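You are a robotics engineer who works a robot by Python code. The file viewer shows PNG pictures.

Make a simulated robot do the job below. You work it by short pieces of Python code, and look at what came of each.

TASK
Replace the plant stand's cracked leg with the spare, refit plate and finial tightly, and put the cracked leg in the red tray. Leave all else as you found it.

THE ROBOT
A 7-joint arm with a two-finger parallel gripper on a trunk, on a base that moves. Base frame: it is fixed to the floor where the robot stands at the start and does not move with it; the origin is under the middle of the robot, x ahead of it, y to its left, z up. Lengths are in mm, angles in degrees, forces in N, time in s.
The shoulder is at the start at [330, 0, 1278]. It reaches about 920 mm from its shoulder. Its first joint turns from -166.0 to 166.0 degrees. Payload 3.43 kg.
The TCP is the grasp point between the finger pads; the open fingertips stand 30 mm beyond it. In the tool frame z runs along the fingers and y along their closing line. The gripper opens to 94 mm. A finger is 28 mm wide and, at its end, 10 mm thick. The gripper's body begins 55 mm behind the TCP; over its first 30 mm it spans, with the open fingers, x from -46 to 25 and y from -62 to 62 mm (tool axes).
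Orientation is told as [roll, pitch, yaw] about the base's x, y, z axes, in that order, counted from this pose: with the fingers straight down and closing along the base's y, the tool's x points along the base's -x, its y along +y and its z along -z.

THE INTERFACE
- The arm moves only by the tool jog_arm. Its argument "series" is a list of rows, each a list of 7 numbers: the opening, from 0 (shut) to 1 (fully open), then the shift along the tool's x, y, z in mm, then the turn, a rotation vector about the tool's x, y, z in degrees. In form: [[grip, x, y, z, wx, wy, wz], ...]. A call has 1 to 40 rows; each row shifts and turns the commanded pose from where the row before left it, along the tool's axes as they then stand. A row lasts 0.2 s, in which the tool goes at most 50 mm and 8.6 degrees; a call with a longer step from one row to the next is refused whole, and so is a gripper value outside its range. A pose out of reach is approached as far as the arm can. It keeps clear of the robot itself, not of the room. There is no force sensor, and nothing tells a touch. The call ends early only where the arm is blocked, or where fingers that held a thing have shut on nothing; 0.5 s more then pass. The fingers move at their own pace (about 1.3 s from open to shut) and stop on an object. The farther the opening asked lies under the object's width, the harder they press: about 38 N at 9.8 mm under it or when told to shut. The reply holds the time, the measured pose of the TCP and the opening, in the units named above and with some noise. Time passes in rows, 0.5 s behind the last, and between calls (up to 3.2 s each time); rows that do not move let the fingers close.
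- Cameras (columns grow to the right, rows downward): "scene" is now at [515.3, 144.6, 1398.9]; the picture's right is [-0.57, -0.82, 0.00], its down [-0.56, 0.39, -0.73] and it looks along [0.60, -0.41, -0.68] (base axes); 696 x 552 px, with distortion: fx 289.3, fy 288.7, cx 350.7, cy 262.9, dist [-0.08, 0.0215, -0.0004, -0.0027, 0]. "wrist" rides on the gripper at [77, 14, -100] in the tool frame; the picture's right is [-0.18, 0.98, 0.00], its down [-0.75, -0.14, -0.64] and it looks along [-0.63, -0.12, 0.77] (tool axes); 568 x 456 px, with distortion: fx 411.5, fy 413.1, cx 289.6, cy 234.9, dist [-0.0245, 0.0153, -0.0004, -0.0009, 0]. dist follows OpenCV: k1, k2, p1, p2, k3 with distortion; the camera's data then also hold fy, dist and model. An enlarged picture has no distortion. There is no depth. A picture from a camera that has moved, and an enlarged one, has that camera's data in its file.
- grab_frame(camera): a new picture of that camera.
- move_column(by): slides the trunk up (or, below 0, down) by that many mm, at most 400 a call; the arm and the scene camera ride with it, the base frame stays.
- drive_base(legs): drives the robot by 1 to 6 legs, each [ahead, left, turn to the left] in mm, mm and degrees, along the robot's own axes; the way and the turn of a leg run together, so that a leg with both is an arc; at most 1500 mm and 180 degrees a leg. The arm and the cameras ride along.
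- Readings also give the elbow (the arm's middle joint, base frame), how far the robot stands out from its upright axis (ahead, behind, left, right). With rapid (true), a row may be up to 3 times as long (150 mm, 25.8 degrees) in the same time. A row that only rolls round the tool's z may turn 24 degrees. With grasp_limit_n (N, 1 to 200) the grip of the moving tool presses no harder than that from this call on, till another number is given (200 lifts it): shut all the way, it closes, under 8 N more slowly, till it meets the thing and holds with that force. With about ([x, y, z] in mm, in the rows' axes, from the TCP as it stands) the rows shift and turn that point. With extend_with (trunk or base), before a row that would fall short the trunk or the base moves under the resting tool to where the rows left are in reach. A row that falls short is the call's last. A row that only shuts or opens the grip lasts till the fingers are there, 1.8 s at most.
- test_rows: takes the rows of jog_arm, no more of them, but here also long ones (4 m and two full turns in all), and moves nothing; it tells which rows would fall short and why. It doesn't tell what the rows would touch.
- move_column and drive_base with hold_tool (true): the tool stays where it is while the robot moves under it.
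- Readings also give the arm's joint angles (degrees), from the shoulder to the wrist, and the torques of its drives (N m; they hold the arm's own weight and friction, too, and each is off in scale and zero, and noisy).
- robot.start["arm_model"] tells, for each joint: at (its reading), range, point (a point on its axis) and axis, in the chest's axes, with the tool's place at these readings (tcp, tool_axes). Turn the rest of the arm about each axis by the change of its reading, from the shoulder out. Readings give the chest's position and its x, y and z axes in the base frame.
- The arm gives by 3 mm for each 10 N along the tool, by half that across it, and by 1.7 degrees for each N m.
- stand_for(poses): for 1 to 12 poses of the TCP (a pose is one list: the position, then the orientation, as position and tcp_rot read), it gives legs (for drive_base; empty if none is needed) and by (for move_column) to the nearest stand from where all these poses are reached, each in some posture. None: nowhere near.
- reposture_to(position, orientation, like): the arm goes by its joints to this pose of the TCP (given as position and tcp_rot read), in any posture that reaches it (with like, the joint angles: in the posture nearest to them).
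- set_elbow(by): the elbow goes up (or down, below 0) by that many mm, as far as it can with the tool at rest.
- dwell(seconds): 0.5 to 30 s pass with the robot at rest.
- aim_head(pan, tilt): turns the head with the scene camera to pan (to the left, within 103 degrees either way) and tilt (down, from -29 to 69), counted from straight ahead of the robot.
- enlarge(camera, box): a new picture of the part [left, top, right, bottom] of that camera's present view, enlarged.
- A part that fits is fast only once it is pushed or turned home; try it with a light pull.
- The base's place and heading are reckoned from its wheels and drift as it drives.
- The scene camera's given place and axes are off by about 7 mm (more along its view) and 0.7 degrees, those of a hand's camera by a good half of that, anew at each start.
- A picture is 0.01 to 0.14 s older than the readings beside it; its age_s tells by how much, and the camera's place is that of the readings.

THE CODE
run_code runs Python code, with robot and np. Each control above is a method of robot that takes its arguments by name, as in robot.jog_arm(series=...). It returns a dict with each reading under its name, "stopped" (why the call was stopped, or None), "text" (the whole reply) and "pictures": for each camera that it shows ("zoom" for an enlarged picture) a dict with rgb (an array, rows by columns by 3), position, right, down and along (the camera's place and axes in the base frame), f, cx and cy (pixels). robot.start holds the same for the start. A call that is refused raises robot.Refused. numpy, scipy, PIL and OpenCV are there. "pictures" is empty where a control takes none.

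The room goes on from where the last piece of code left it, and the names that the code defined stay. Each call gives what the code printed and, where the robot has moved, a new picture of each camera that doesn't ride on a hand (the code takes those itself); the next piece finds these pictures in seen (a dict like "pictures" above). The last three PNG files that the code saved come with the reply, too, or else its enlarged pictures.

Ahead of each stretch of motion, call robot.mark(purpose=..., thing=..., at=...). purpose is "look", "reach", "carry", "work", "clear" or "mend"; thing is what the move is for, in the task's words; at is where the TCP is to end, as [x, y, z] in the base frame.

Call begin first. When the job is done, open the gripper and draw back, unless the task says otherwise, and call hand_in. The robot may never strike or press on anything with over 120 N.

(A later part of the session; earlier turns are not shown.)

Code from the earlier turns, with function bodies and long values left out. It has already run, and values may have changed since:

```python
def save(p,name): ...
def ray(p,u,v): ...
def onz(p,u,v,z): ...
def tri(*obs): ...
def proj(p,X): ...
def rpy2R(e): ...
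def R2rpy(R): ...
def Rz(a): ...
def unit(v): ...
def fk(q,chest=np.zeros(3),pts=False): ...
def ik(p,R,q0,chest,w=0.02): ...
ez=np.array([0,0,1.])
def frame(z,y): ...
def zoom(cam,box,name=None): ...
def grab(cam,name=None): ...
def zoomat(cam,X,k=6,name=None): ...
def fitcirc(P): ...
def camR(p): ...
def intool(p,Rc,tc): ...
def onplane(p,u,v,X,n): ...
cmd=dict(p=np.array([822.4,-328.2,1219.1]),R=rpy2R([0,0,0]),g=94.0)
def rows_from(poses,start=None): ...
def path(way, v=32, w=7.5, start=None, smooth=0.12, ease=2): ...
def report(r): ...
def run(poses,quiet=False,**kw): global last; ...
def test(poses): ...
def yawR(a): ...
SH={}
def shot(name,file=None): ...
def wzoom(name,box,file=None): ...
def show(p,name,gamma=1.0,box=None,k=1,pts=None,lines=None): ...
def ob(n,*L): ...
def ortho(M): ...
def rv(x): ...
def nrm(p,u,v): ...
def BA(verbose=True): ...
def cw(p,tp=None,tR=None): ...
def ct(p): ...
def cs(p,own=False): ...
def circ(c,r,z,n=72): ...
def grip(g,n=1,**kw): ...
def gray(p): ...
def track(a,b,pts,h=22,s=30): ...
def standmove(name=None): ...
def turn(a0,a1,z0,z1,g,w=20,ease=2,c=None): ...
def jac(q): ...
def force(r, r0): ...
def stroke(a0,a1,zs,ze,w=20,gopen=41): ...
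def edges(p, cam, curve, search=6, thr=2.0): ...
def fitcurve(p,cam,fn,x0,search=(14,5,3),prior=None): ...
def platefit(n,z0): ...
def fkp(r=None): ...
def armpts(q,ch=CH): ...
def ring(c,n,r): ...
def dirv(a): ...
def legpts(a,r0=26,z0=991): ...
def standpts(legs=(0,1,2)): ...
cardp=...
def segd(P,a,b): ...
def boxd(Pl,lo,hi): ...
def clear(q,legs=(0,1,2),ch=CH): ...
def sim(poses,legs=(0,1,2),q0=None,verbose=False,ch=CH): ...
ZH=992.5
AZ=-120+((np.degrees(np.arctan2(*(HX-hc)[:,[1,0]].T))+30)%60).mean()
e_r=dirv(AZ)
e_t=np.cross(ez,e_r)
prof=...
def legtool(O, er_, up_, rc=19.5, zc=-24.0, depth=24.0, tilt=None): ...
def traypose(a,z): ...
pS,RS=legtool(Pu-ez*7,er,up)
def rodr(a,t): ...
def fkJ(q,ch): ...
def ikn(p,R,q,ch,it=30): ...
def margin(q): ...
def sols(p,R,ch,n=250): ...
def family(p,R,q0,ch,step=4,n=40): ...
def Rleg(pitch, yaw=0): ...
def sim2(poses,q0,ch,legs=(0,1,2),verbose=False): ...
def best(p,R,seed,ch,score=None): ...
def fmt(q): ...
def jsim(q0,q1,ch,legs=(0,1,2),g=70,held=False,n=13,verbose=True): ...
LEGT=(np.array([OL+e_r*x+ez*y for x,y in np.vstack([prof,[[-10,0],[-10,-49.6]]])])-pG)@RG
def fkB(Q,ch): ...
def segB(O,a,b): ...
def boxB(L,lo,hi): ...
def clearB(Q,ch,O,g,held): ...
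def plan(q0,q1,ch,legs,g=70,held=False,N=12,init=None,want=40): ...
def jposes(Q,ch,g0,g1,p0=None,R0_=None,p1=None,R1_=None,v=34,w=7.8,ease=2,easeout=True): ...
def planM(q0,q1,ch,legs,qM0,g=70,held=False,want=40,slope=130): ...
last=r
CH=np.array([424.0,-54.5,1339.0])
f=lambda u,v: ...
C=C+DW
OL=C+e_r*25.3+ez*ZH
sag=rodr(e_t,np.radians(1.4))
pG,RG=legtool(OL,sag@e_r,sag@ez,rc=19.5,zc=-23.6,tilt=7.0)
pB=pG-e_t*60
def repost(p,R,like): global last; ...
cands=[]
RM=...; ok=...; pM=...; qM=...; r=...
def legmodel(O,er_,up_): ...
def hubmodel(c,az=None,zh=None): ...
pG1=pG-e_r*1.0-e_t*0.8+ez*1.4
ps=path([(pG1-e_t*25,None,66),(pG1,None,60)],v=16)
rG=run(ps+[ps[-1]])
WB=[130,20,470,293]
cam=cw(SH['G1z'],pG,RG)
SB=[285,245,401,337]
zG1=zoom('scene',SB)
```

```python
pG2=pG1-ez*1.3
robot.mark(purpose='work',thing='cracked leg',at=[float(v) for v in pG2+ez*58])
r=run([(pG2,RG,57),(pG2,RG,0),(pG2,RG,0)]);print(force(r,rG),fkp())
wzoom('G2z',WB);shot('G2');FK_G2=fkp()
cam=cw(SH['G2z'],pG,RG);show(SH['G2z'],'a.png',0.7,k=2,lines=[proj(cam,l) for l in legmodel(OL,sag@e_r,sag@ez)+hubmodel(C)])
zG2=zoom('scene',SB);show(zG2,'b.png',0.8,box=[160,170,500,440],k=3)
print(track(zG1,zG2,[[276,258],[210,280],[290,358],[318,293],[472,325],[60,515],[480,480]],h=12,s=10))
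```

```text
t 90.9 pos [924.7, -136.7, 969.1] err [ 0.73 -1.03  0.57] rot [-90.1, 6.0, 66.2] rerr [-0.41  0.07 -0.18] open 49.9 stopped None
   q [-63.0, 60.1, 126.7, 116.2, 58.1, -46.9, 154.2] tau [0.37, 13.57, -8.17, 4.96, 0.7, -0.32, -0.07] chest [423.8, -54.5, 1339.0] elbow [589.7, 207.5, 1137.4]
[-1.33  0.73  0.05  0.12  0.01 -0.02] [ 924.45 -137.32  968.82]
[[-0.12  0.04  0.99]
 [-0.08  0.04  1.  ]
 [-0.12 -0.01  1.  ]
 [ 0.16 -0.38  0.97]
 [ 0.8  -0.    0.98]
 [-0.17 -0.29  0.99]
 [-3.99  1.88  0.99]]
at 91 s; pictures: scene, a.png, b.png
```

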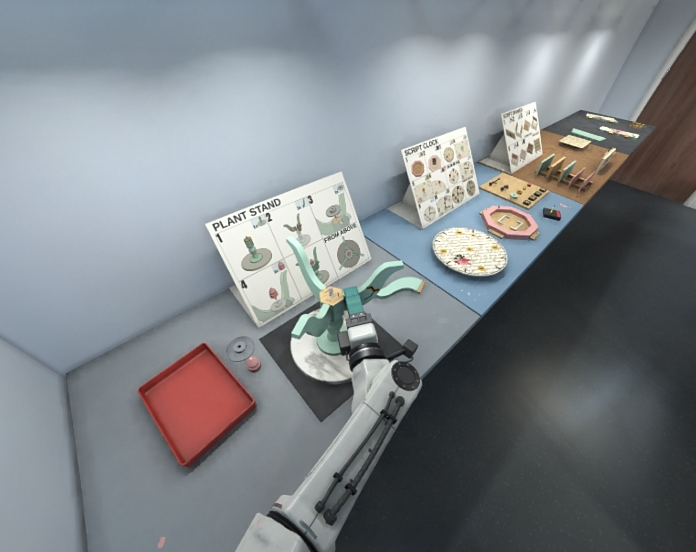

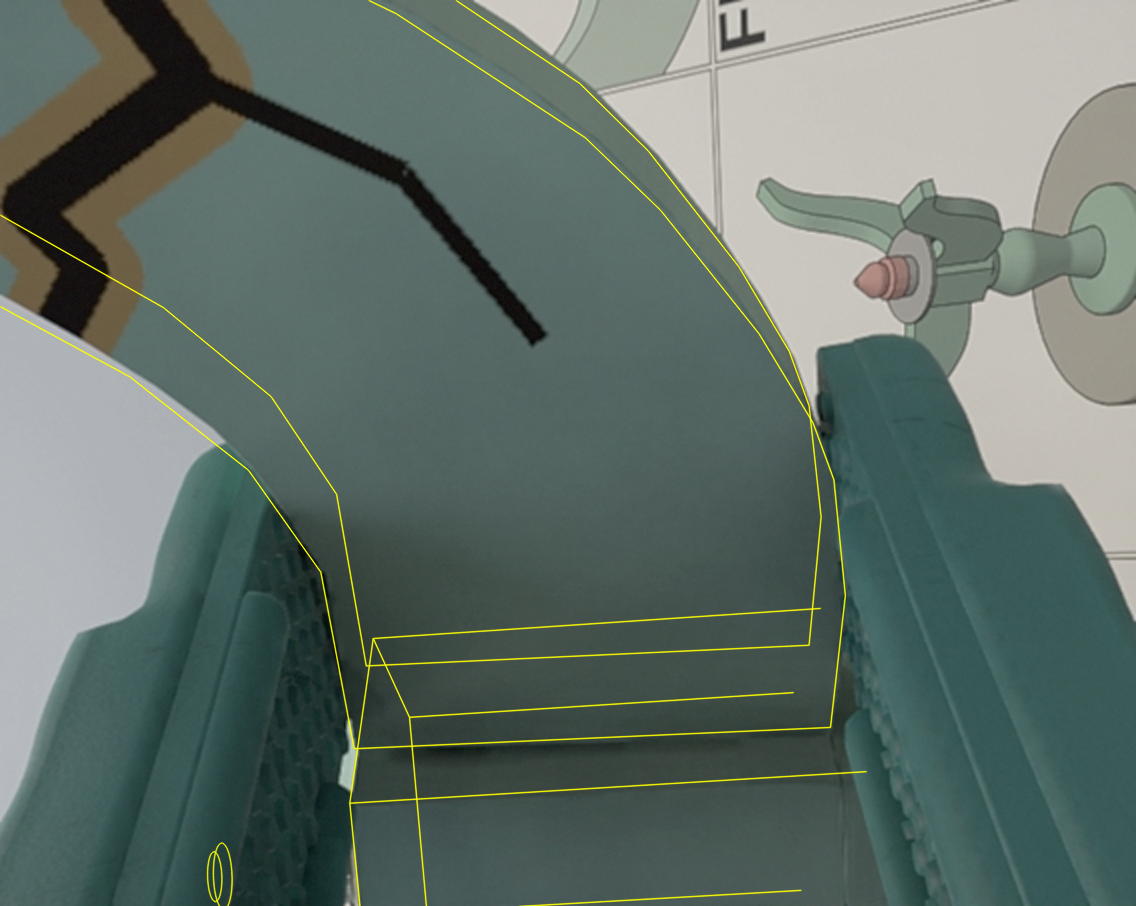

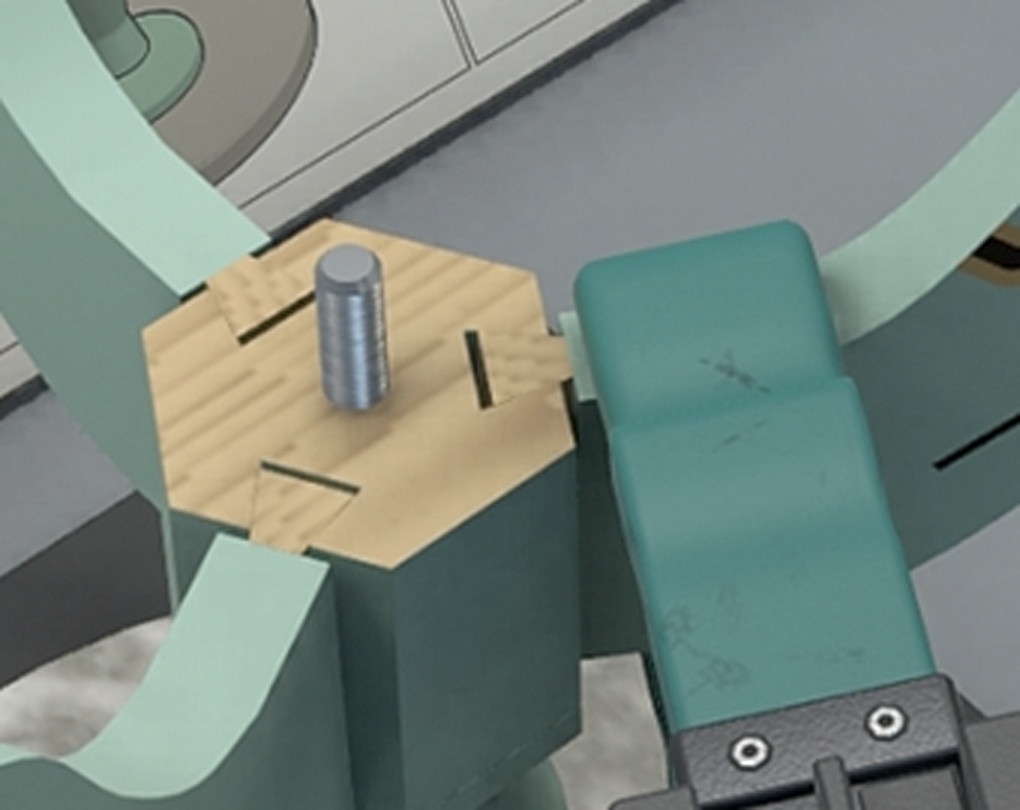

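```python
def rotabout(p,R,c,axis,deg): M=rodr(unit(axis),np.radians(deg));return c+M@(p-c),M@R
pU,RU=rotabout(pG2,RG,C+e_r*24.7+ez*(ZH-25),e_t,-1.5)
def hubshift(name=None,refz=None):
    z=zoom('scene',SB);t=track(zG1 if refz is None else refz,z,[[276,258],[210,280],[290,358],[60,515],[400,50]],h=12,s=14);print('hub shift',t[:,:2].round(1).tolist())
    if name: show(z,name,0.8,box=[160,120,500,390],k=3)
    return z,np.abs(np.median(t[:3,:2],axis=0)).max()
def loc(F): return np.array([F[:3]@e_r,F[:3]@e_t,F[2]])
OUT={}
for h,v in ((5,3),(44,9)):
    r=run(path([(pU+ez*h,RU,0)],v=v,ease=1)+[(pU+ez*h,RU,0)]);F=force(r,rG);print('F r,t,z',loc(F),'fk',loc(fkp()-pU))
    z,m=hubshift('b.png');wzoom('U%d'%h,WB);shot('Uf%d'%h);OUT[h]=(r,z)
    if F[2]>9 or m>2: break
show(SH['U%d'%h],'a.png',0.6,k=2)
```

```text
t 91.8 pos [925.7, -135.7, 973.3] err [ 1.72 -0.06 -0.71] rot [-89.9, 7.1, 66.3] rerr [ 0.04  0.09 -0.1 ] open 49.9 stopped None
   q [-63.1, 60.7, 126.2, 117.0, 56.6, -46.8, 154.1] tau [0.84, 14.32, -8.83, 6.74, 0.97, -0.23, -0.14] chest [424.0, -54.5, 1339.0] elbow [592.3, 212.5, 1138.7]
F r,t,z [ 0.77 -3.96  3.91] fk [0.58 1.17 4.71]
hub shift [[0.4, -0.1], [0.3, 0.1], [0.3, -0.1], [7.0, -12.0], [0.2, -0.1]]
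t 93.4 pos [923.6, -135.4, 1011.4] err [-0.38  0.24 -1.61] rot [-89.9, 7.1, 66.2] rerr [ 0.04  0.09 -0.2 ] open 49.9 stopped None
   q [-62.7, 65.1, 123.6, 122.3, 49.6, -48.5, 157.6] tau [0.36, 14.58, -9.47, 5.02, 0.94, -0.38, -0.12] chest [423.8, -54.5, 1339.0] elbow [602.1, 221.3, 1163.0]
F r,t,z [-1.    0.38  1.79] fk [ 0.54  1.12 43.11]
hub shift [[-0.0, -0.0], [-0.1, -0.0], [-0.1, -0.1], [-0.1, -0.3], [-0.0, 0.0]]
at 93 s; pictures: scene, b.png, a.png
```

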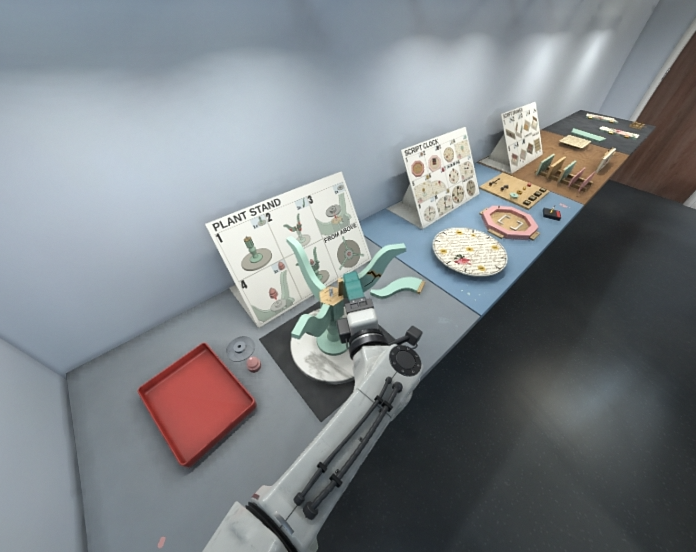

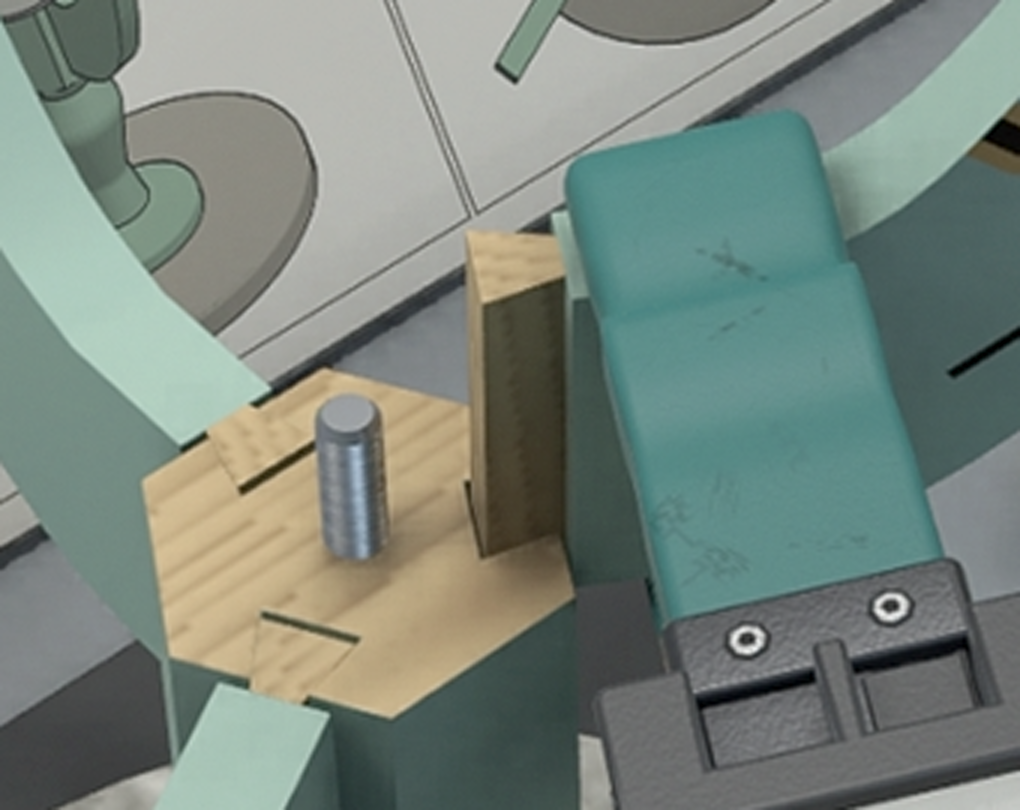

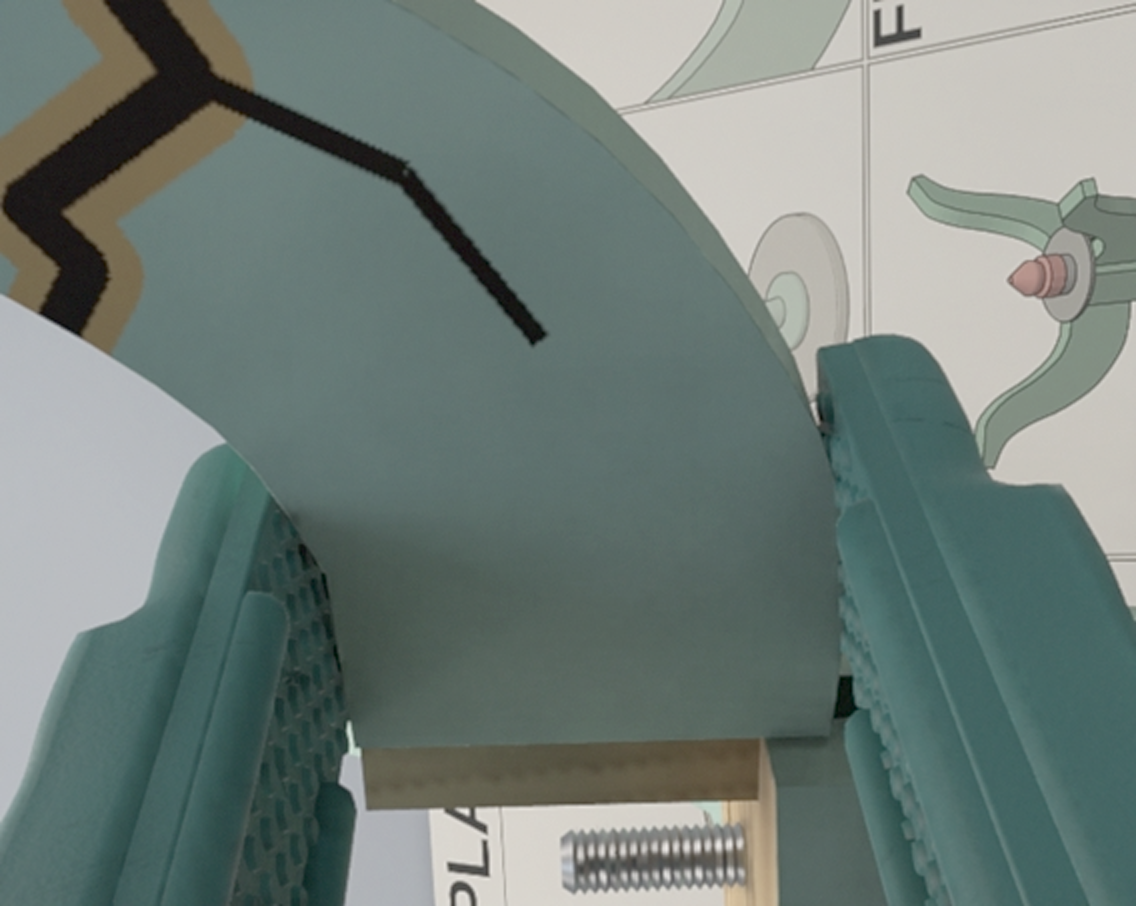

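```python
WB2=[230,180,410,324]
wzoom('U44d',WB2);zU44w=zoom('scene',[285,215,435,335])
h=53.5
r=run(path([(pU+ez*h,RU,0)],v=6,ease=1)+[(pU+ez*h,RU,0)]);F=force(r,rG);print('F r,t,z',loc(F),'fk',loc(fkp()-pU))
z,m=hubshift();wzoom('U53',WB);shot('Uf53');wzoom('U53d',WB2);OUT[53]=(r,z);zU53w=zoom('scene',[285,215,435,335])
show(SH['U53d'],'a.png',0.6,k=2);show(z,'b.png',0.7,box=[250,160,410,340],k=5);show(SH['Uf53'],'c.png',0.7,k=2)
```

```text
t 94.3 pos [924.3, -135.4, 1022.1] err [ 0.32  0.24 -0.41] rot [-89.9, 7.1, 66.2] rerr [ 0.04  0.09 -0.2 ] open 49.9 stopped None
   q [-62.7, 66.3, 122.9, 123.7, 48.0, -48.9, 158.4] tau [0.44, 14.54, -9.59, 5.15, 0.98, -0.43, -0.12] chest [423.9, -54.5, 1339.0] elbow [602.0, 225.6, 1171.0]
F r,t,z [-0.84  0.27  2.15] fk [ 0.51  0.51 53.78]
hub shift [[0.0, 0.1], [-0.0, 0.1], [-0.1, 0.0], [-0.1, -0.1], [-0.0, 0.1]]
at 94 s; pictures: scene, a.png, b.png, c.png
```

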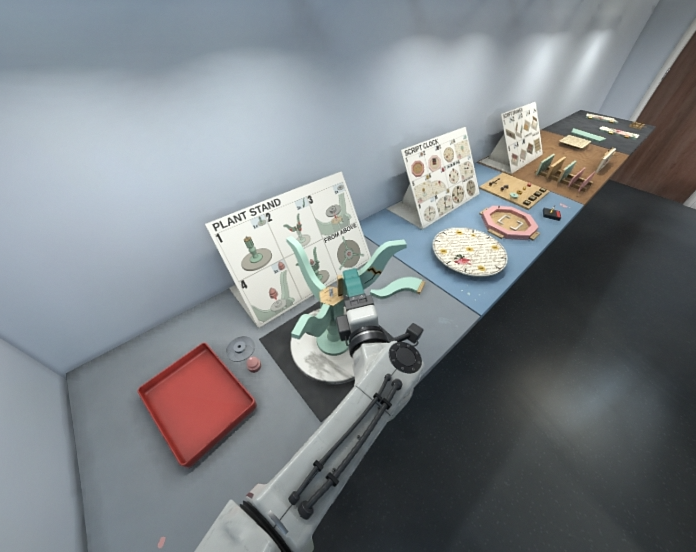

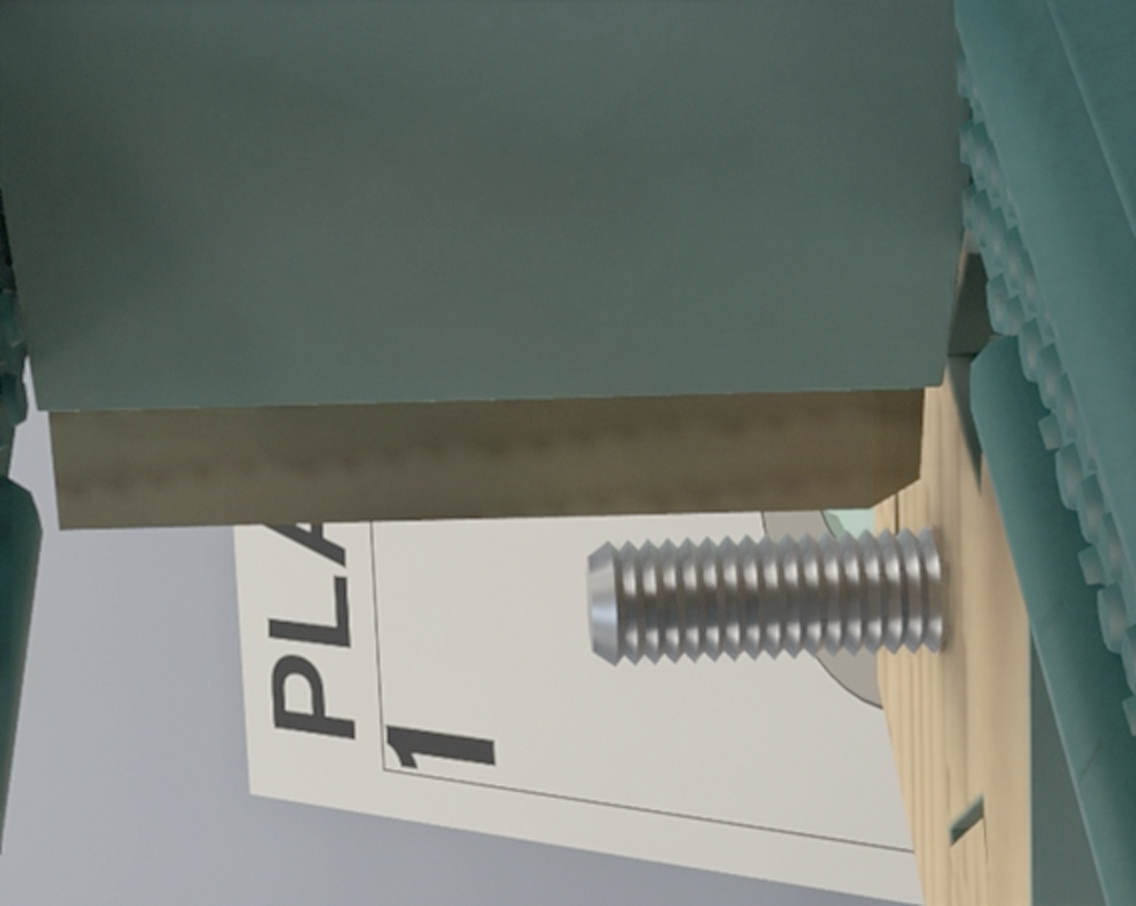

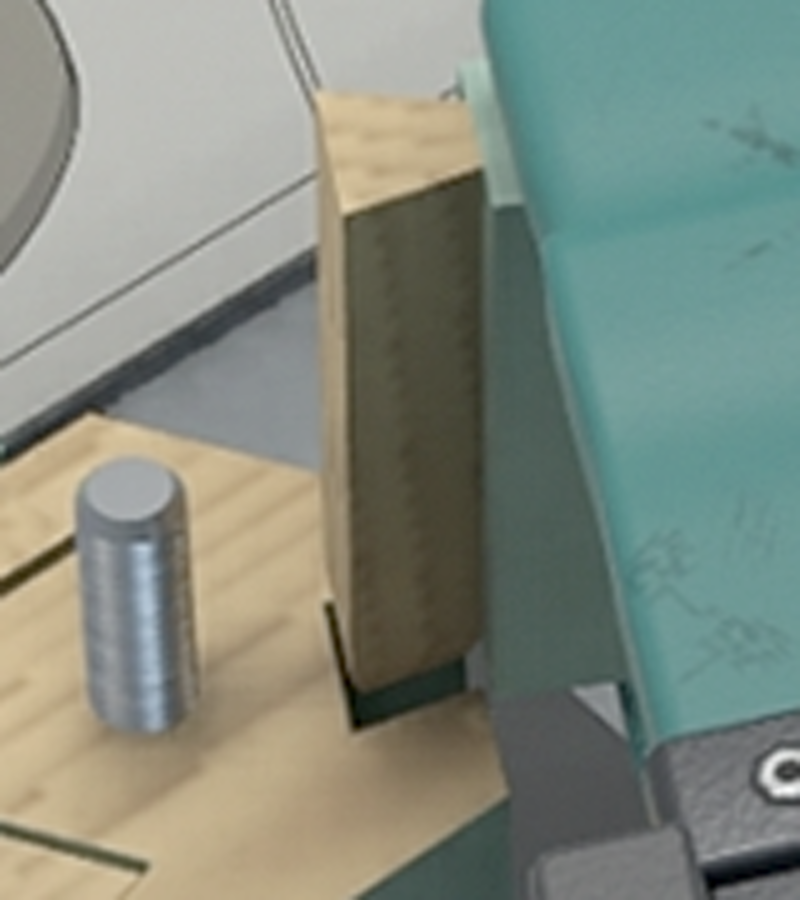

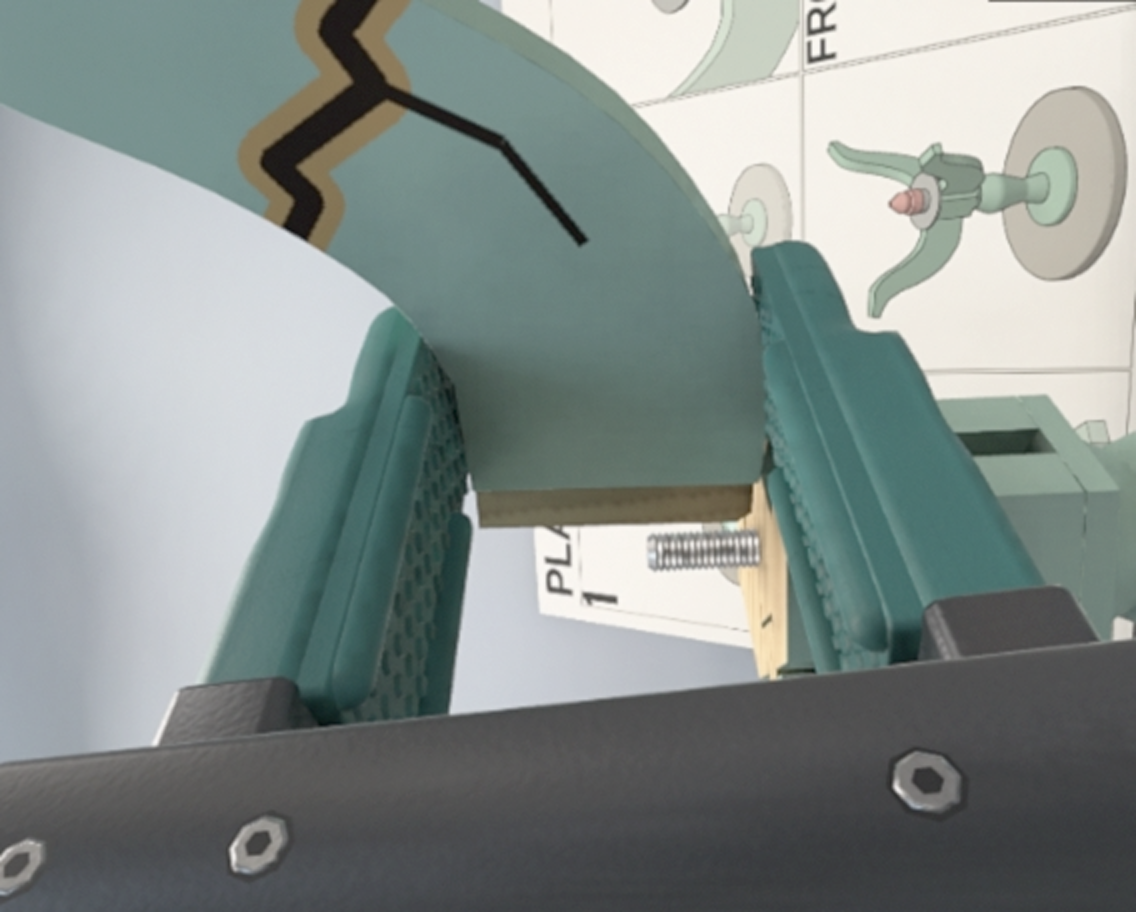

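```python
sT=grab('scene');cT=cs(sT,True)
T=np.array([onz(cT,u,v,828) for u,v in [(137,388),(206,342),(258,404),(185,468)]]);print(T,T.mean(0));TC=T.mean(0);ta=unit(T[0]+T[1]-T[2]-T[3]);tb=np.cross(ez,ta);print(np.linalg.norm(T[0]-T[3]),np.linalg.norm(T[0]-T[1]))
def traypose(a,z):
    e=dirv(a);u=np.cross(ez,e);p,R=legtool(np.array([0,0,z]),e,u,rc=19.5,zc=-23.6,tilt=7.0)
    pts=np.vstack([p+LEGT@R.T,[p+R@[x,y,20] for x in (-15,15) for y in (-48,48)]]);A=np.c_[pts@ta,pts@tb];mid=(A.max(0)+A.min(0))/2
    print(a,'extent',np.ptp(A,axis=0));return p+np.r_[TC[:2],0]-ta*mid[0]-tb*mid[1],R
for a in (-30,-50): traypose(a,810)
pT,RT=traypose(-40,810);print(pT,R2rpy(RT))
pM2=np.array([915,-135,1150.]);RM2=Rleg(98,-8)
ps=path([(pU+ez*85,RU,0),(pM2,RM2,0)],v=30);q=sim2([(a,b,50) for a,b,c in ps],last['joint angles'],CH,(1,2));test(ps)
for hh in (260,310):
    qT=best(pT+ez*hh,RT,[-58,75,85,90,100,95,10],CH,lambda q:-abs(q[1]-78));print(fmt(qT))
    jsim(q,qT,CH,(1,2),50,True,n=9)
    sim2(path([(pT,RT,50)],start=(pT+ez*hh,RT,50)),qT,CH,(1,2))
```

```text
[[1102.41  332.4   828.  ]
 [1136.05  166.79  828.  ]
 [ 918.81  115.82  828.  ]
 [ 882.37  276.6   828.  ]] [1009.91  222.9   828.  ]
227.01004665157637 168.9971614803943
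-30 extent [179.79  94.89]
-50 extent [179.26  91.82]
-40 extent [182.29  87.65]
[965.3  212.01 834.  ] [  0.   0. 147.]
   7 {'upper': 296, 'elbow': 286, 'fore1': 198, 'fore': 109, 'wrist': 45, 'cam': 114, 'body': 32, 'wall': 90, 'table': 179, 'fing': 0} 
   qend [-66.  77. 114. 135.  46. -44. 156.] elbow [ 598.  259. 1238.] margin [ 98.  47.  24.  12. 116.  65.  12.] step 3.0
7 rows: every row is in reach
[-63, 79, 83, 88, 101, 96, 9] m18
[ 915. -135. 1150.] [ 0.84 -0.52  0.14] [ 598.  259. 1238.] body 45
[ 934. -150. 1155.] [ 0.71 -0.69  0.11] [ 602.  258. 1242.] body 36
[ 950. -150. 1145.] [ 0.59 -0.81 -0.01] [ 605.  258. 1246.] body 23
[ 966. -131. 1126.] [ 0.49 -0.85 -0.2 ] [ 609.  257. 1250.] body 11
[ 982.  -91. 1103.] [ 0.41 -0.8  -0.43] [ 612.  256. 1255.] body 19
[ 995.  -31. 1083.] [ 0.35 -0.67 -0.66] [ 616.  255. 1259.] body 34
[1000.   45. 1072.] [ 0.28 -0.47 -0.84] [ 619.  254. 1263.] leg 63
[ 991.  129. 1075.] [ 0.16 -0.23 -0.96] [ 622.  253. 1267.] wall 99
[ 965.  212. 1094.] [ 0.  0. -1.] [ 624.  252. 1272.] wall 100
{'upper': 337, 'elbow': 327, 'fore1': 240, 'fore': 94, 'wrist': 31, 'cam': 92, 'body': 10, 'wall': 90, 'table': 269, 'fing': 27, 'leg': 35}
   11 {'upper': 236, 'elbow': 226, 'fore1': 170, 'fore': 95, 'wrist': 158, 'cam': 154, 'body': 146, 'wall': 101, 'table': 92, 'fing': 158} 
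   qend [-54.  61.  96.  62. 114.  72.  20.] elbow [ 643.  184. 1155.] margin [101.  45.  51.  59.  50.  19. 152.] step 5.0
[-61, 77, 74, 88, 104, 106, 10] m9
[ 915. -135. 1150.] [ 0.84 -0.52  0.14] [ 598.  259. 1238.] body 45
[ 934. -154. 1163.] [ 0.7  -0.7   0.12] [ 603.  258. 1242.] body 41
[ 951. -157. 1162.] [ 0.56 -0.83  0.  ] [ 608.  256. 1245.] body 37
[ 969. -139. 1149.] [ 0.46 -0.87 -0.2 ] [ 613.  254. 1249.] body 34
[ 987.  -98. 1132.] [ 0.39 -0.81 -0.43] [ 617.  252. 1253.] body 45
[1003.  -35. 1118.] [ 0.35 -0.67 -0.66] [ 621.  251. 1257.] body 63
[1008.   44. 1114.] [ 0.28 -0.45 -0.84] [ 625.  249. 1261.] fing 80
[ 997.  130. 1122.] [ 0.17 -0.22 -0.96] [ 629.  248. 1265.] wall 105
[ 965.  212. 1144.] [ 0.  0. -1.] [ 632.  247. 1269.] wall 107
{'upper': 327, 'elbow': 317, 'fore1': 239, 'fore': 106, 'wrist': 45, 'cam': 118, 'body': 34, 'wall': 90, 'table': 269, 'fing': 56, 'leg': 57}
   12 {'upper': 229, 'elbow': 219, 'fore1': 163, 'fore': 93, 'wrist': 158, 'cam': 154, 'body': 146, 'wall': 107, 'table': 92, 'fing': 158} 
   qend [-54.  57.  89.  61. 120.  76.  22.] elbow [ 639.  175. 1139.] margin [102.  47.  58.  59.  44.   9. 150.] step 5.0
at 94 s; pictures: scene
```

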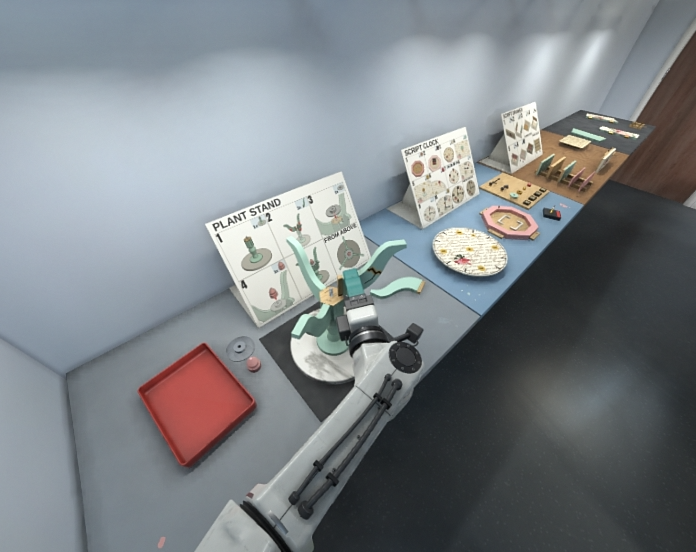

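```python
robot.mark(purpose='carry',thing='cracked leg',at=[float(v) for v in pT])
pM2=np.array([917,-138,1160.]);RM2=Rleg(99,-9)
ps=path([(pU+ez*85+e_r*3,RU,0),(pM2,RM2,0)],v=30);run(ps);qM2=np.array(last['joint angles'])
hh=315;qT=best(pT+ez*hh,RT,[-58,75,85,90,100,95,10],CH,lambda q:-abs(q[1]-79));print(fmt(qT));jsim(qM2,qT,CH,(1,2),50,True,n=17,verbose=False)
repost(pT+ez*hh,RT,qT)
ps=path([(pT+ez*10,RT,0)],v=36,ease=3);sim2(ps,last['joint angles'],CH,(1,2))
rA=run(ps);print(fkp());shot('T0','a.png');zoomat('scene',C+ez*990,6,'b.png');
```

```text
t 96.2 pos [918.0, -137.7, 1159.3] err [ 1.   0.3 -0.7] rot [-98.8, 5.4, 56.5] rerr [ 0.24  0.13 -0.03] open 49.9 stopped None
   q [-66.2, 76.7, 113.0, 134.9, 46.0, -42.7, 155.2] tau [0.59, 15.34, -10.21, 3.68, 0.87, -0.49, -0.07] chest [423.9, -54.5, 1338.9] elbow [600.4, 260.1, 1240.0]
[-61, 80, 75, 88, 101, 104, 9] m10
{'upper': 336, 'elbow': 326, 'fore1': 241, 'fore': 109, 'wrist': 49, 'cam': 120, 'body': 37, 'wall': 91, 'table': 276, 'fing': 58, 'leg': 53}
Traceback (most recent call last):
  File "code62", line 6, in <module>
    repost(pT+ez*hh,RT,qT)
    ~~~~~~^^^^^^^^^^^^^^^^
  File "code52", line 4, in repost
    r=robot.reposture_to(position=[float(v) for v in p],orientation=[float(v) for v in R2rpy(R)],like=[float(v) for v in like]);last=r
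Refused: it found no way there; nothing moved
at 96 s; pictures: scene
```

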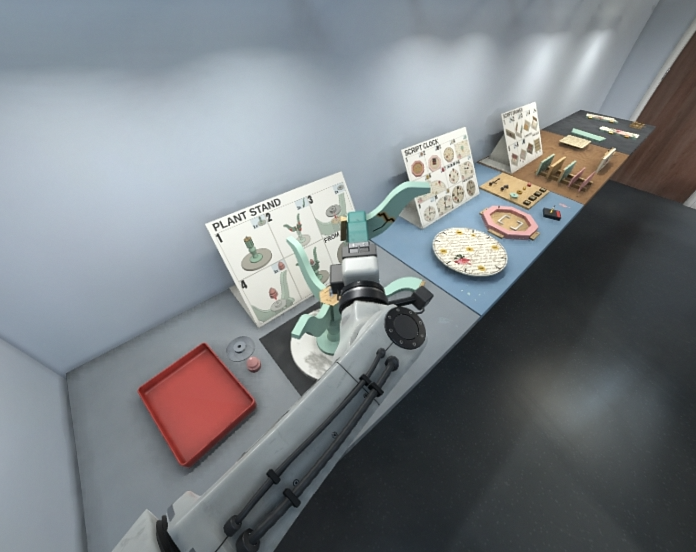

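```python
def minclear(q0,q1,legs,g,held):
    s=np.linspace(0,1,25)[:,None];D,p,R=clearB(np.array(q0)*(1-s)+np.array(q1)*s,CH,np.vstack([standpts(legs),cardp]),g,held);return D.min(),min(p[0,2],p[-1,2])-p[:,2].min()
def tryrepost(cands,legs,g,held,need=28):
    for p,R,q in cands:
        if q is None: continue
        c,sink=minclear(last['joint angles'],q,legs,g,held);print(np.round(p),fmt(q),'clear',round(c),'sink',round(sink))
        if c<need: continue
        try: repost(p,R,q);return True
        except robot.Refused as e: print('  refused',e)
    return False
cands=[]
for p,R,q2 in ((pT+ez*300,RT,74),(pT+ez*300+[25,-40,0],RT,74),(pT+ez*320+[10,-90,0],rodr(np.array([1.,0,0]),-.2)@RT,75),(np.array([950,49,1165.]),yawR(135),79)):
    cands.append((p,R,best(p,R,[-58,75,85,90,100,95,10],CH,lambda q:-abs(q[1]-q2))))
if tryrepost(cands,(1,2),50,True):
    way=[(pT+ez*10,RT,0)]
    if np.linalg.norm((cmd['p']-pT)[:2])>20: way=[(pT+ez*240,RT,0)]+way
    ps=path(way,v=36,ease=3);sim2(ps,last['joint angles'],CH,(1,2))
    rA=run(ps);print(fkp());shot('T0','a.png');zoomat('scene',C+ez*990,6,'b.png');
```

```text
[ 965.  212. 1134.] [-60, 73, 70, 88, 108, 109, 11] m6 clear 37 sink 19
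  refused it found no way there; nothing moved
[ 990.  172. 1134.] [-54, 74, 70, 86, 109, 108, 8] m6 clear 28 sink 18
[ 975.  122. 1154.] [-56, 75, 68, 91, 96, 106, 1] m9 clear 48 sink 14
  refused it found no way there; nothing moved
[ 950.   49. 1165.] [-54, 78, 75, 106, 97, 108, -4] m7 clear 33 sink 31
  refused it found no way there; nothing moved
at 96 s; pictures: scene
```

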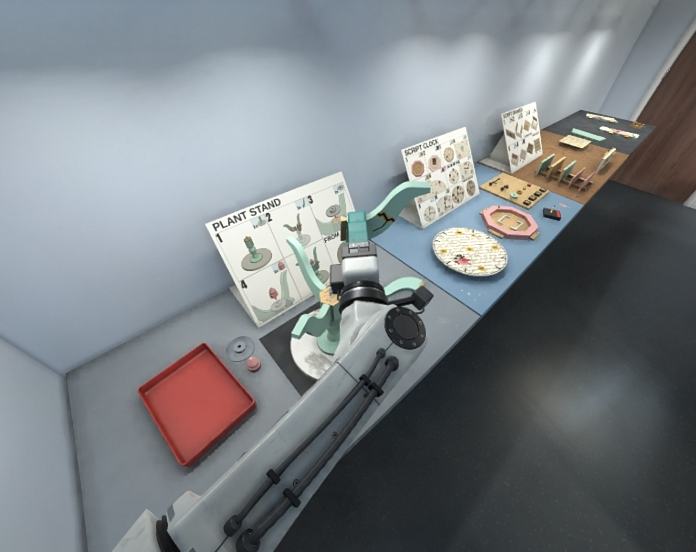

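```python
for a in (-15,5): traypose(a,810)
pT,RT=traypose(-3,810);print(pT,R2rpy(RT))
seedn=[-58,75,95,100,-80,-90,150]
for p in (pT,pT+ez*230):
    print(*[fmt(q) for q in family(p,RT,seedn,CH,8,4)],sep='\n');print()
qT=best(pT+ez*200,RT,seedn,CH,lambda q:-abs(q[1]-72));print(fmt(qT))
Q2=plan(last['joint angles'],qT,CH,(1,2),50,True,want=45)
W2=jposes(Q2,CH,0,0,cmd['p'],cmd['R'],pT+ez*200,RT)
ps=path(W2[1:]+[(pT+ez*10,RT,0)],v=36,w=7.8,ease=2);q=sim2([(a,b,50) for a,b,c in ps],last['joint angles'],CH,(1,2),verbose=True);test(ps)
```

```text
-15 extent [172.26 102.58]
5 extent [146.8  133.03]
-3 extent [159.09 122.02]
[969.75 201.6  834.  ] [   0.    0. -176.]
[-49, 57, 69, 37, -54, -75, 190] m-17
[-49, 58, 74, 36, -59, -73, 189] m-16
[-49, 60, 80, 36, -64, -71, 188] m-16
[-49, 62, 85, 35, -69, -70, 188] m-15
[-49, 63, 91, 35, -75, -68, 187] m-15
[-49, 65, 96, 34, -80, -66, 187] m-14
[-49, 66, 102, 34, -85, -64, 187] m-14
[-48, 68, 107, 34, -91, -63, 187] m-14
[-48, 70, 112, 34, -96, -61, 187] m-14

[-58, 71, 69, 63, -63, -99, 177] m-4
[-59, 74, 74, 63, -68, -96, 176] m-3
[-59, 77, 79, 62, -73, -93, 175] m-2
[-59, 79, 84, 62, -77, -91, 174] m-2
[-59, 82, 89, 62, -82, -87, 174] m-1
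[-59, 85, 94, 62, -87, -84, 173] m-1
[-59, 87, 98, 62, -92, -81, 173] m-1
[-59, 90, 103, 62, -97, -78, 173] m-1
[-58, 93, 108, 62, -101, -75, 174] m-1

[-58, 71, 75, 61, -66, -94, 176] m-4
cost 6013
[-66.  77. 113. 135.  46. -43. 155.] [ 918. -139. 1160.] [ 0.83 -0.53  0.16] body 48
[-66.  76. 109. 134.  34. -48. 155.] [ 935. -120. 1162.] [ 0.9  -0.42  0.1 ] body 46
[-65.  76. 105. 133.  23. -53. 155.] [ 951. -100. 1164.] [ 0.95 -0.3   0.03] body 45
[-64.  76. 100. 131.  11. -58. 154.] [ 965.  -79. 1165.] [ 0.98 -0.18 -0.07] body 45
[-64.  76.  95. 128.   0. -63. 154.] [ 978.  -57. 1164.] [ 0.98 -0.07 -0.18] body 45
[-63.  76.  91. 125. -10. -67. 154.] [ 989.  -32. 1161.] [ 0.95  0.03 -0.3 ] body 45
[-62.  76.  87. 120. -20. -71. 154.] [ 996.   -5. 1153.] [ 0.9   0.12 -0.43] body 45
[-62.  75.  85. 114. -28. -75. 154.] [ 999.   23. 1140.] [ 0.81  0.19 -0.56] body 45
[-62.  75.  83. 108. -36. -79. 155.] [1000.   52. 1123.] [ 0.7   0.23 -0.68] body 46
[-61.  74.  81. 101. -43. -82. 156.] [ 997.   81. 1105.] [ 0.56  0.25 -0.79] body 52
[-61.  74.  80.  93. -50. -85. 157.] [ 993.  110. 1087.] [ 0.42  0.24 -0.88] body 63
[-60.  73.  79.  84. -56. -88. 159.] [ 987.  139. 1069.] [ 0.27  0.2  -0.94] body 78
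[-59.  72.  77.  73. -61. -91. 164.] [ 979.  170. 1051.] [ 0.12  0.12 -0.99] body 100
[-58.  71.  75.  61. -66. -94. 176.] [ 970.  202. 1034.] [ 0.  0. -1.] wall 125
[ 921. -134. 1161.] [-66.  77. 112. 135.  44. -44. 155.] [ 600.  259. 1240.] True body 48
[ 928. -126. 1161.] [-66.  77. 111. 135.  39. -47. 155.] [ 602.  258. 1242.] True body 47
[ 939. -113. 1163.] [-65.  77. 109. 134.  32. -50. 154.] [ 606.  257. 1246.] True body 46
[ 949. -101. 1164.] [-65.  78. 106. 134.  24. -54. 153.] [ 611.  256. 1250.] True body 45
[ 959.  -87. 1165.] [-64.  78. 103. 132.  17. -57. 151.] [ 615.  254. 1255.] True body 45
[ 968.  -73. 1165.] [-63.  79. 100. 131.   9. -60. 150.] [ 620.  253. 1260.] True body 44
[ 976.  -58. 1164.] [-63.  79.  98. 129.   2. -63. 149.] [ 624.  252. 1266.] True body 44
[ 983.  -43. 1163.] [-62.  80.  95. 127.  -5. -66. 148.] [ 627.  251. 1271.] True body 44
[ 990.  -26. 1159.] [-62.  81.  93. 124. -12. -68. 148.] [ 629.  250. 1277.] True body 44
[ 994.   -8. 1154.] [-62.  81.  91. 121. -19. -70. 147.] [ 631.  250. 1281.] True body 44
[ 997.   10. 1146.] [-61.  81.  90. 117. -26. -71. 148.] [ 632.  250. 1284.] True body 44
[ 999.   29. 1137.] [-61.  81.  89. 113. -32. -73. 148.] [ 632.  250. 1285.] True body 44
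[ 999.   48. 1126.] [-61.  81.  88. 109. -38. -75. 149.] [ 632.  250. 1284.] True body 45
[ 998.   67. 1114.] [-61.  81.  87. 104. -43. -76. 150.] [ 632.  249. 1282.] True body 48
[ 996.   86. 1102.] [-61.  80.  86.  99. -48. -78. 151.] [ 632.  249. 1279.] True body 54
[ 994.  105. 1090.] [-61.  80.  86.  94. -53. -80. 153.] [ 633.  247. 1275.] True body 61
[ 990.  125. 1078.] [-61.  79.  85.  88. -58. -82. 155.] [ 634.  246. 1270.] True body 69
[ 986.  145. 1066.] [-61.  78.  84.  81. -62. -84. 157.] [ 635.  244. 1265.] True body 81
[ 980.  166. 1053.] [-60.  77.  84.  74. -67. -86. 162.] [ 637.  241. 1260.] True body 97
[ 974.  187. 1039.] [-60.  76.  83.  66. -71. -88. 169.] [ 639.  238. 1254.] True body 115
[ 971.  199. 1016.] [-59.  74.  83.  61. -72. -88. 174.] [ 641.  233. 1243.] True wall 120
[970. 202. 984.] [-58.  72.  84.  57. -71. -85. 177.] [ 642.  226. 1228.] True wall 124
[970. 202. 949.] [-57.  69.  85.  54. -70. -82. 178.] [ 645.  217. 1211.] True body 127
[970. 202. 914.] [-56.  67.  85.  50. -69. -79. 180.] [ 648.  206. 1196.] True body 130
[970. 202. 879.] [-53.  64.  85.  45. -68. -75. 183.] [ 654.  193. 1182.] True table 137
[970. 202. 856.] [-52.  63.  85.  40. -68. -73. 185.] [ 659.  182. 1173.] True table 114
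[970. 202. 844.] [-50.  62.  85.  38. -68. -71. 186.] [ 663.  175. 1168.] True table 102
   27 {'upper': 220, 'elbow': 210, 'fore1': 194, 'fore': 142, 'wrist': 64, 'cam': 147, 'body': 43, 'wall': 91, 'table': 102, 'fing': 80} 
   qend [-50.  62.  85.  38. -68. -71. 186.] elbow [ 663.  175. 1168.] margin [ 98.  43.  34.  12.  92.  27. -14.] step 8.0
27 rows: would fall short: row 22, 23, 24, 25, 26, 27 (row 22: joint 7 at its end (1 is at the shoulder); short by 30.0 mm and 1.0 degrees; another posture of the arm reaches the last pose; with extend_with the robot looks for a place from which the rows are in reach)
at 96 s; pictures: scene
```

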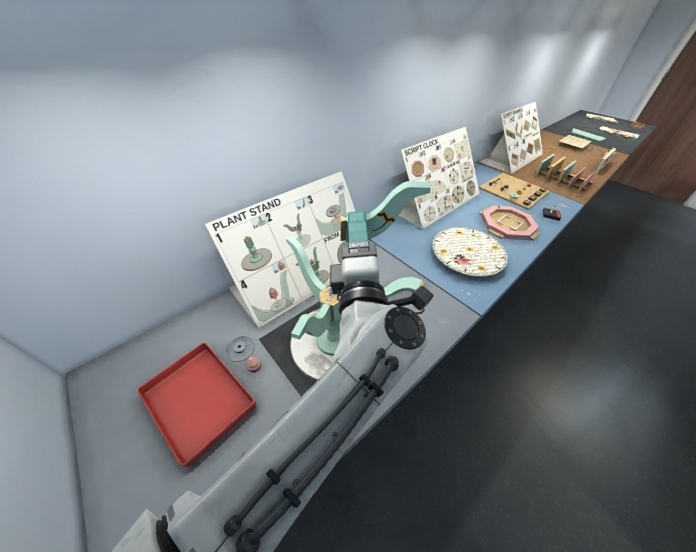

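```python
pT,RT=traypose(6,810);pT=pT-ta*14;print(pT,R2rpy(RT))
for dz in (0,-60,-120,-160):
    print(dz,'T',fmt(best(pT,RT,[-55,70,90,50,-75,-75,170],CH+ez*dz)),'S',fmt(best(pS,RS,[15,78,100,30,-85,-75,90],CH+ez*dz)))
for hh in (150,170,200): print(hh,fmt(best(pT+ez*hh,RT,[-55,70,90,50,-75,-75,170],CH,lambda q:-abs(q[1]-75))))
pts=np.vstack([pT+LEGT@RT.T]);fg=[np.array([pT+RT@[x,y*s,20] for x,y in ((-15,30),(15,30),(15,47),(-15,47),(-15,30))]) for s in (1,-1)]
zT=zoomat('scene',TC,4);show(zT,'a.png',lines=[proj(cs(zT,True),l) for l in [pts]+fg])
qT=best(pT+ez*160,RT,[-55,70,90,50,-75,-75,170],CH,lambda q:-abs(q[1]-74))
Q2=plan(last['joint angles'],qT,CH,(1,2),50,True,want=45)
W2=jposes(Q2,CH,0,0,cmd['p'],cmd['R'],pT+ez*160,RT)
ps=path(W2[1:],v=36,w=8.0,ease=2);q=sim2([(a,b,50) for a,b,c in ps],last['joint angles'],CH,(1,2));test(ps)
print(clear(q,(1,2),CH-ez*150)[0])
```

```text
6 extent [145.18 134.26]
[961.84 191.66 834.  ] [   0.    0. -167.]
0 T [-50, 68, 108, 40, -89, -62, 174] m-1 S none
-60 T [-54, 76, 110, 51, -91, -66, 168] m3 S none
-120 T [-57, 80, 106, 58, -90, -71, 165] m7 S [22, 67, 24, 19, -22, -84, 117] m17
-160 T [-59, 82, 102, 61, -89, -76, 163] m8 S [19, 68, 37, 27, -33, -90, 113] m24
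150 [-59, 75, 90, 61, -77, -82, 164] m7
170 [-60, 75, 87, 63, -75, -86, 164] m7
200 [-60, 76, 83, 64, -74, -90, 164] m8
cost 2748
[-66.  77. 113. 135.  46. -43. 155.] [ 918. -139. 1160.] [ 0.83 -0.53  0.16] body 48
[-66.  79. 109. 135.  33. -47. 156.] [ 934. -115. 1170.] [ 0.9  -0.43  0.09] body 45
[-66.  81. 104. 134.  20. -50. 156.] [ 949.  -91. 1178.] [ 0.94 -0.33  0.01] body 45
[-66.  83. 100. 132.   8. -54. 157.] [ 964.  -63. 1181.] [ 0.97 -0.22 -0.08] body 45
[-66.  84.  97. 129.  -3. -57. 157.] [ 976.  -35. 1177.] [ 0.98 -0.11 -0.19] body 45
[-66.  84.  94. 124. -13. -60. 158.] [ 986.   -6. 1167.] [ 0.95 -0.   -0.31] body 45
[-66.  84.  92. 119. -23. -63. 159.] [ 993.   22. 1152.] [ 0.89  0.09 -0.44] body 45
[-65.  83.  91. 113. -32. -67. 159.] [ 996.   49. 1133.] [ 0.81  0.17 -0.57] body 44
[-65.  81.  90. 107. -40. -70. 160.] [ 997.   75. 1111.] [ 0.69  0.21 -0.69] body 45
[-64.  80.  89.  99. -48. -73. 160.] [ 994.   99. 1087.] [ 0.56  0.23 -0.8 ] body 49
[-63.  79.  88.  91. -55. -76. 161.] [ 989.  123. 1063.] [ 0.41  0.21 -0.89] body 58
[-62.  77.  88.  82. -62. -79. 162.] [ 981.  146. 1039.] [ 0.26  0.17 -0.95] body 72
[-61.  75.  88.  72. -69. -82. 163.] [ 972.  169. 1016.] [ 0.12  0.1  -0.99] body 91
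[-60.  74.  87.  62. -75. -85. 164.] [962. 192. 994.] [ 0.  0. -1.] body 114
   21 {'upper': 315, 'elbow': 305, 'fore1': 247, 'fore': 144, 'wrist': 66, 'cam': 133, 'body': 43, 'wall': 86, 'table': 252, 'fing': 75} 
   qend [-59.  79.  96.  61. -83. -79. 164.] elbow [ 642.  239. 1265.] margin [98. 32. 34. 12. 81. 36.  8.] step 10.0
21 rows: every row is in reach
{'upper': np.float64(260.6518978522006), 'elbow': np.float64(251.96263904622356), 'fore1': np.float64(227.6981503951876), 'fore': np.float64(187.97033891353442), 'wrist': np.float64(138.98791484198736), 'cam': np.float64(175.40833861433362), 'body': np.float64(136.1581402298133), 'wall': np.float64(115.65136843528808), 'table': np.float64(102.00022431047728)}
at 96 s; pictures: scene, a.png
```

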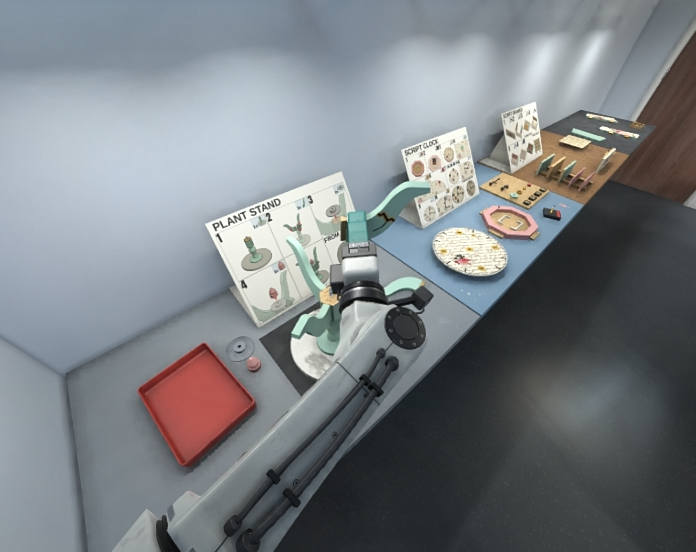

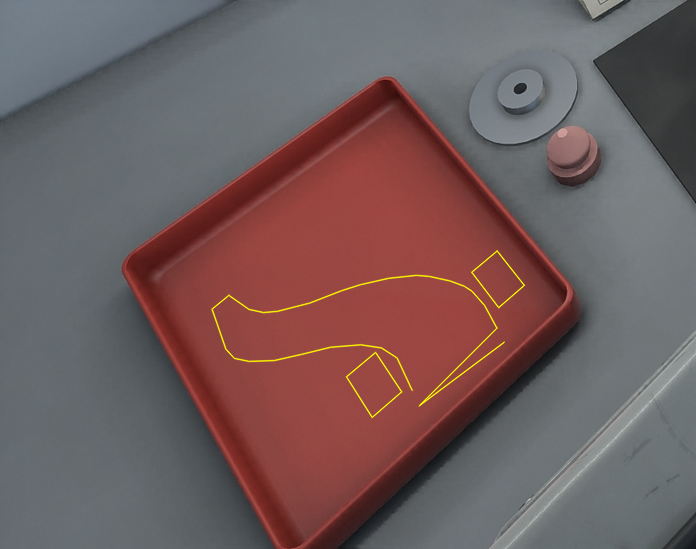

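```python
def column(by):
    global last,CH
    t0=last['trunk travel left (down, up)'][1];r=robot.move_column(by=float(by));last=r;cmd['p']=cmd['p']+ez*by;CH=CH+ez*by;report(r);print(r['trunk travel left (down, up)'])
    if r['stopped']: print(r['text']);raise RuntimeError('stopped')
    return r
robot.mark(purpose='carry',thing='cracked leg',at=[float(v) for v in pT])
run(ps);print(fkp());shot('T0','c.png')
rA=column(-145);print(fkp());shot('T1','a.png');zoomat('scene',C+ez*990,6,'b.png');
```

```text
t 100.9 pos [962.2, 190.2, 994.2] err [ 0.36 -1.46  0.2 ] rot [-0.2, 0.0, -166.9] rerr [0.19 0.05 0.1 ] open 49.9 stopped None
   q [-59.4, 73.2, 86.0, 62.0, -73.2, -85.6, 164.5] tau [-0.06, 23.85, -9.61, 2.39, -1.05, 0.02, -0.05] chest [422.9, -55.8, 1340.3] elbow [634.6, 236.6, 1233.3]
[962.66 189.18 993.58]
t 103.3 pos [962.1, 191.3, 850.0] err [ 0.26 -0.36  1.  ] rot [-0.1, 0.1, -166.9] rerr [ 0.12 -0.07  0.1 ] open 49.9 stopped None
   q [-59.4, 73.6, 86.7, 62.0, -73.9, -85.1, 164.4] tau [0.8, 24.34, -9.62, 1.64, -0.9, 0.07, -0.09] chest [423.2, -55.3, 1195.4] elbow [633.8, 232.9, 1094.2]
[-390.0, 220.0]
[962.99 188.85 848.76]
at 103 s; pictures: scene, c.png, a.png, b.png
```

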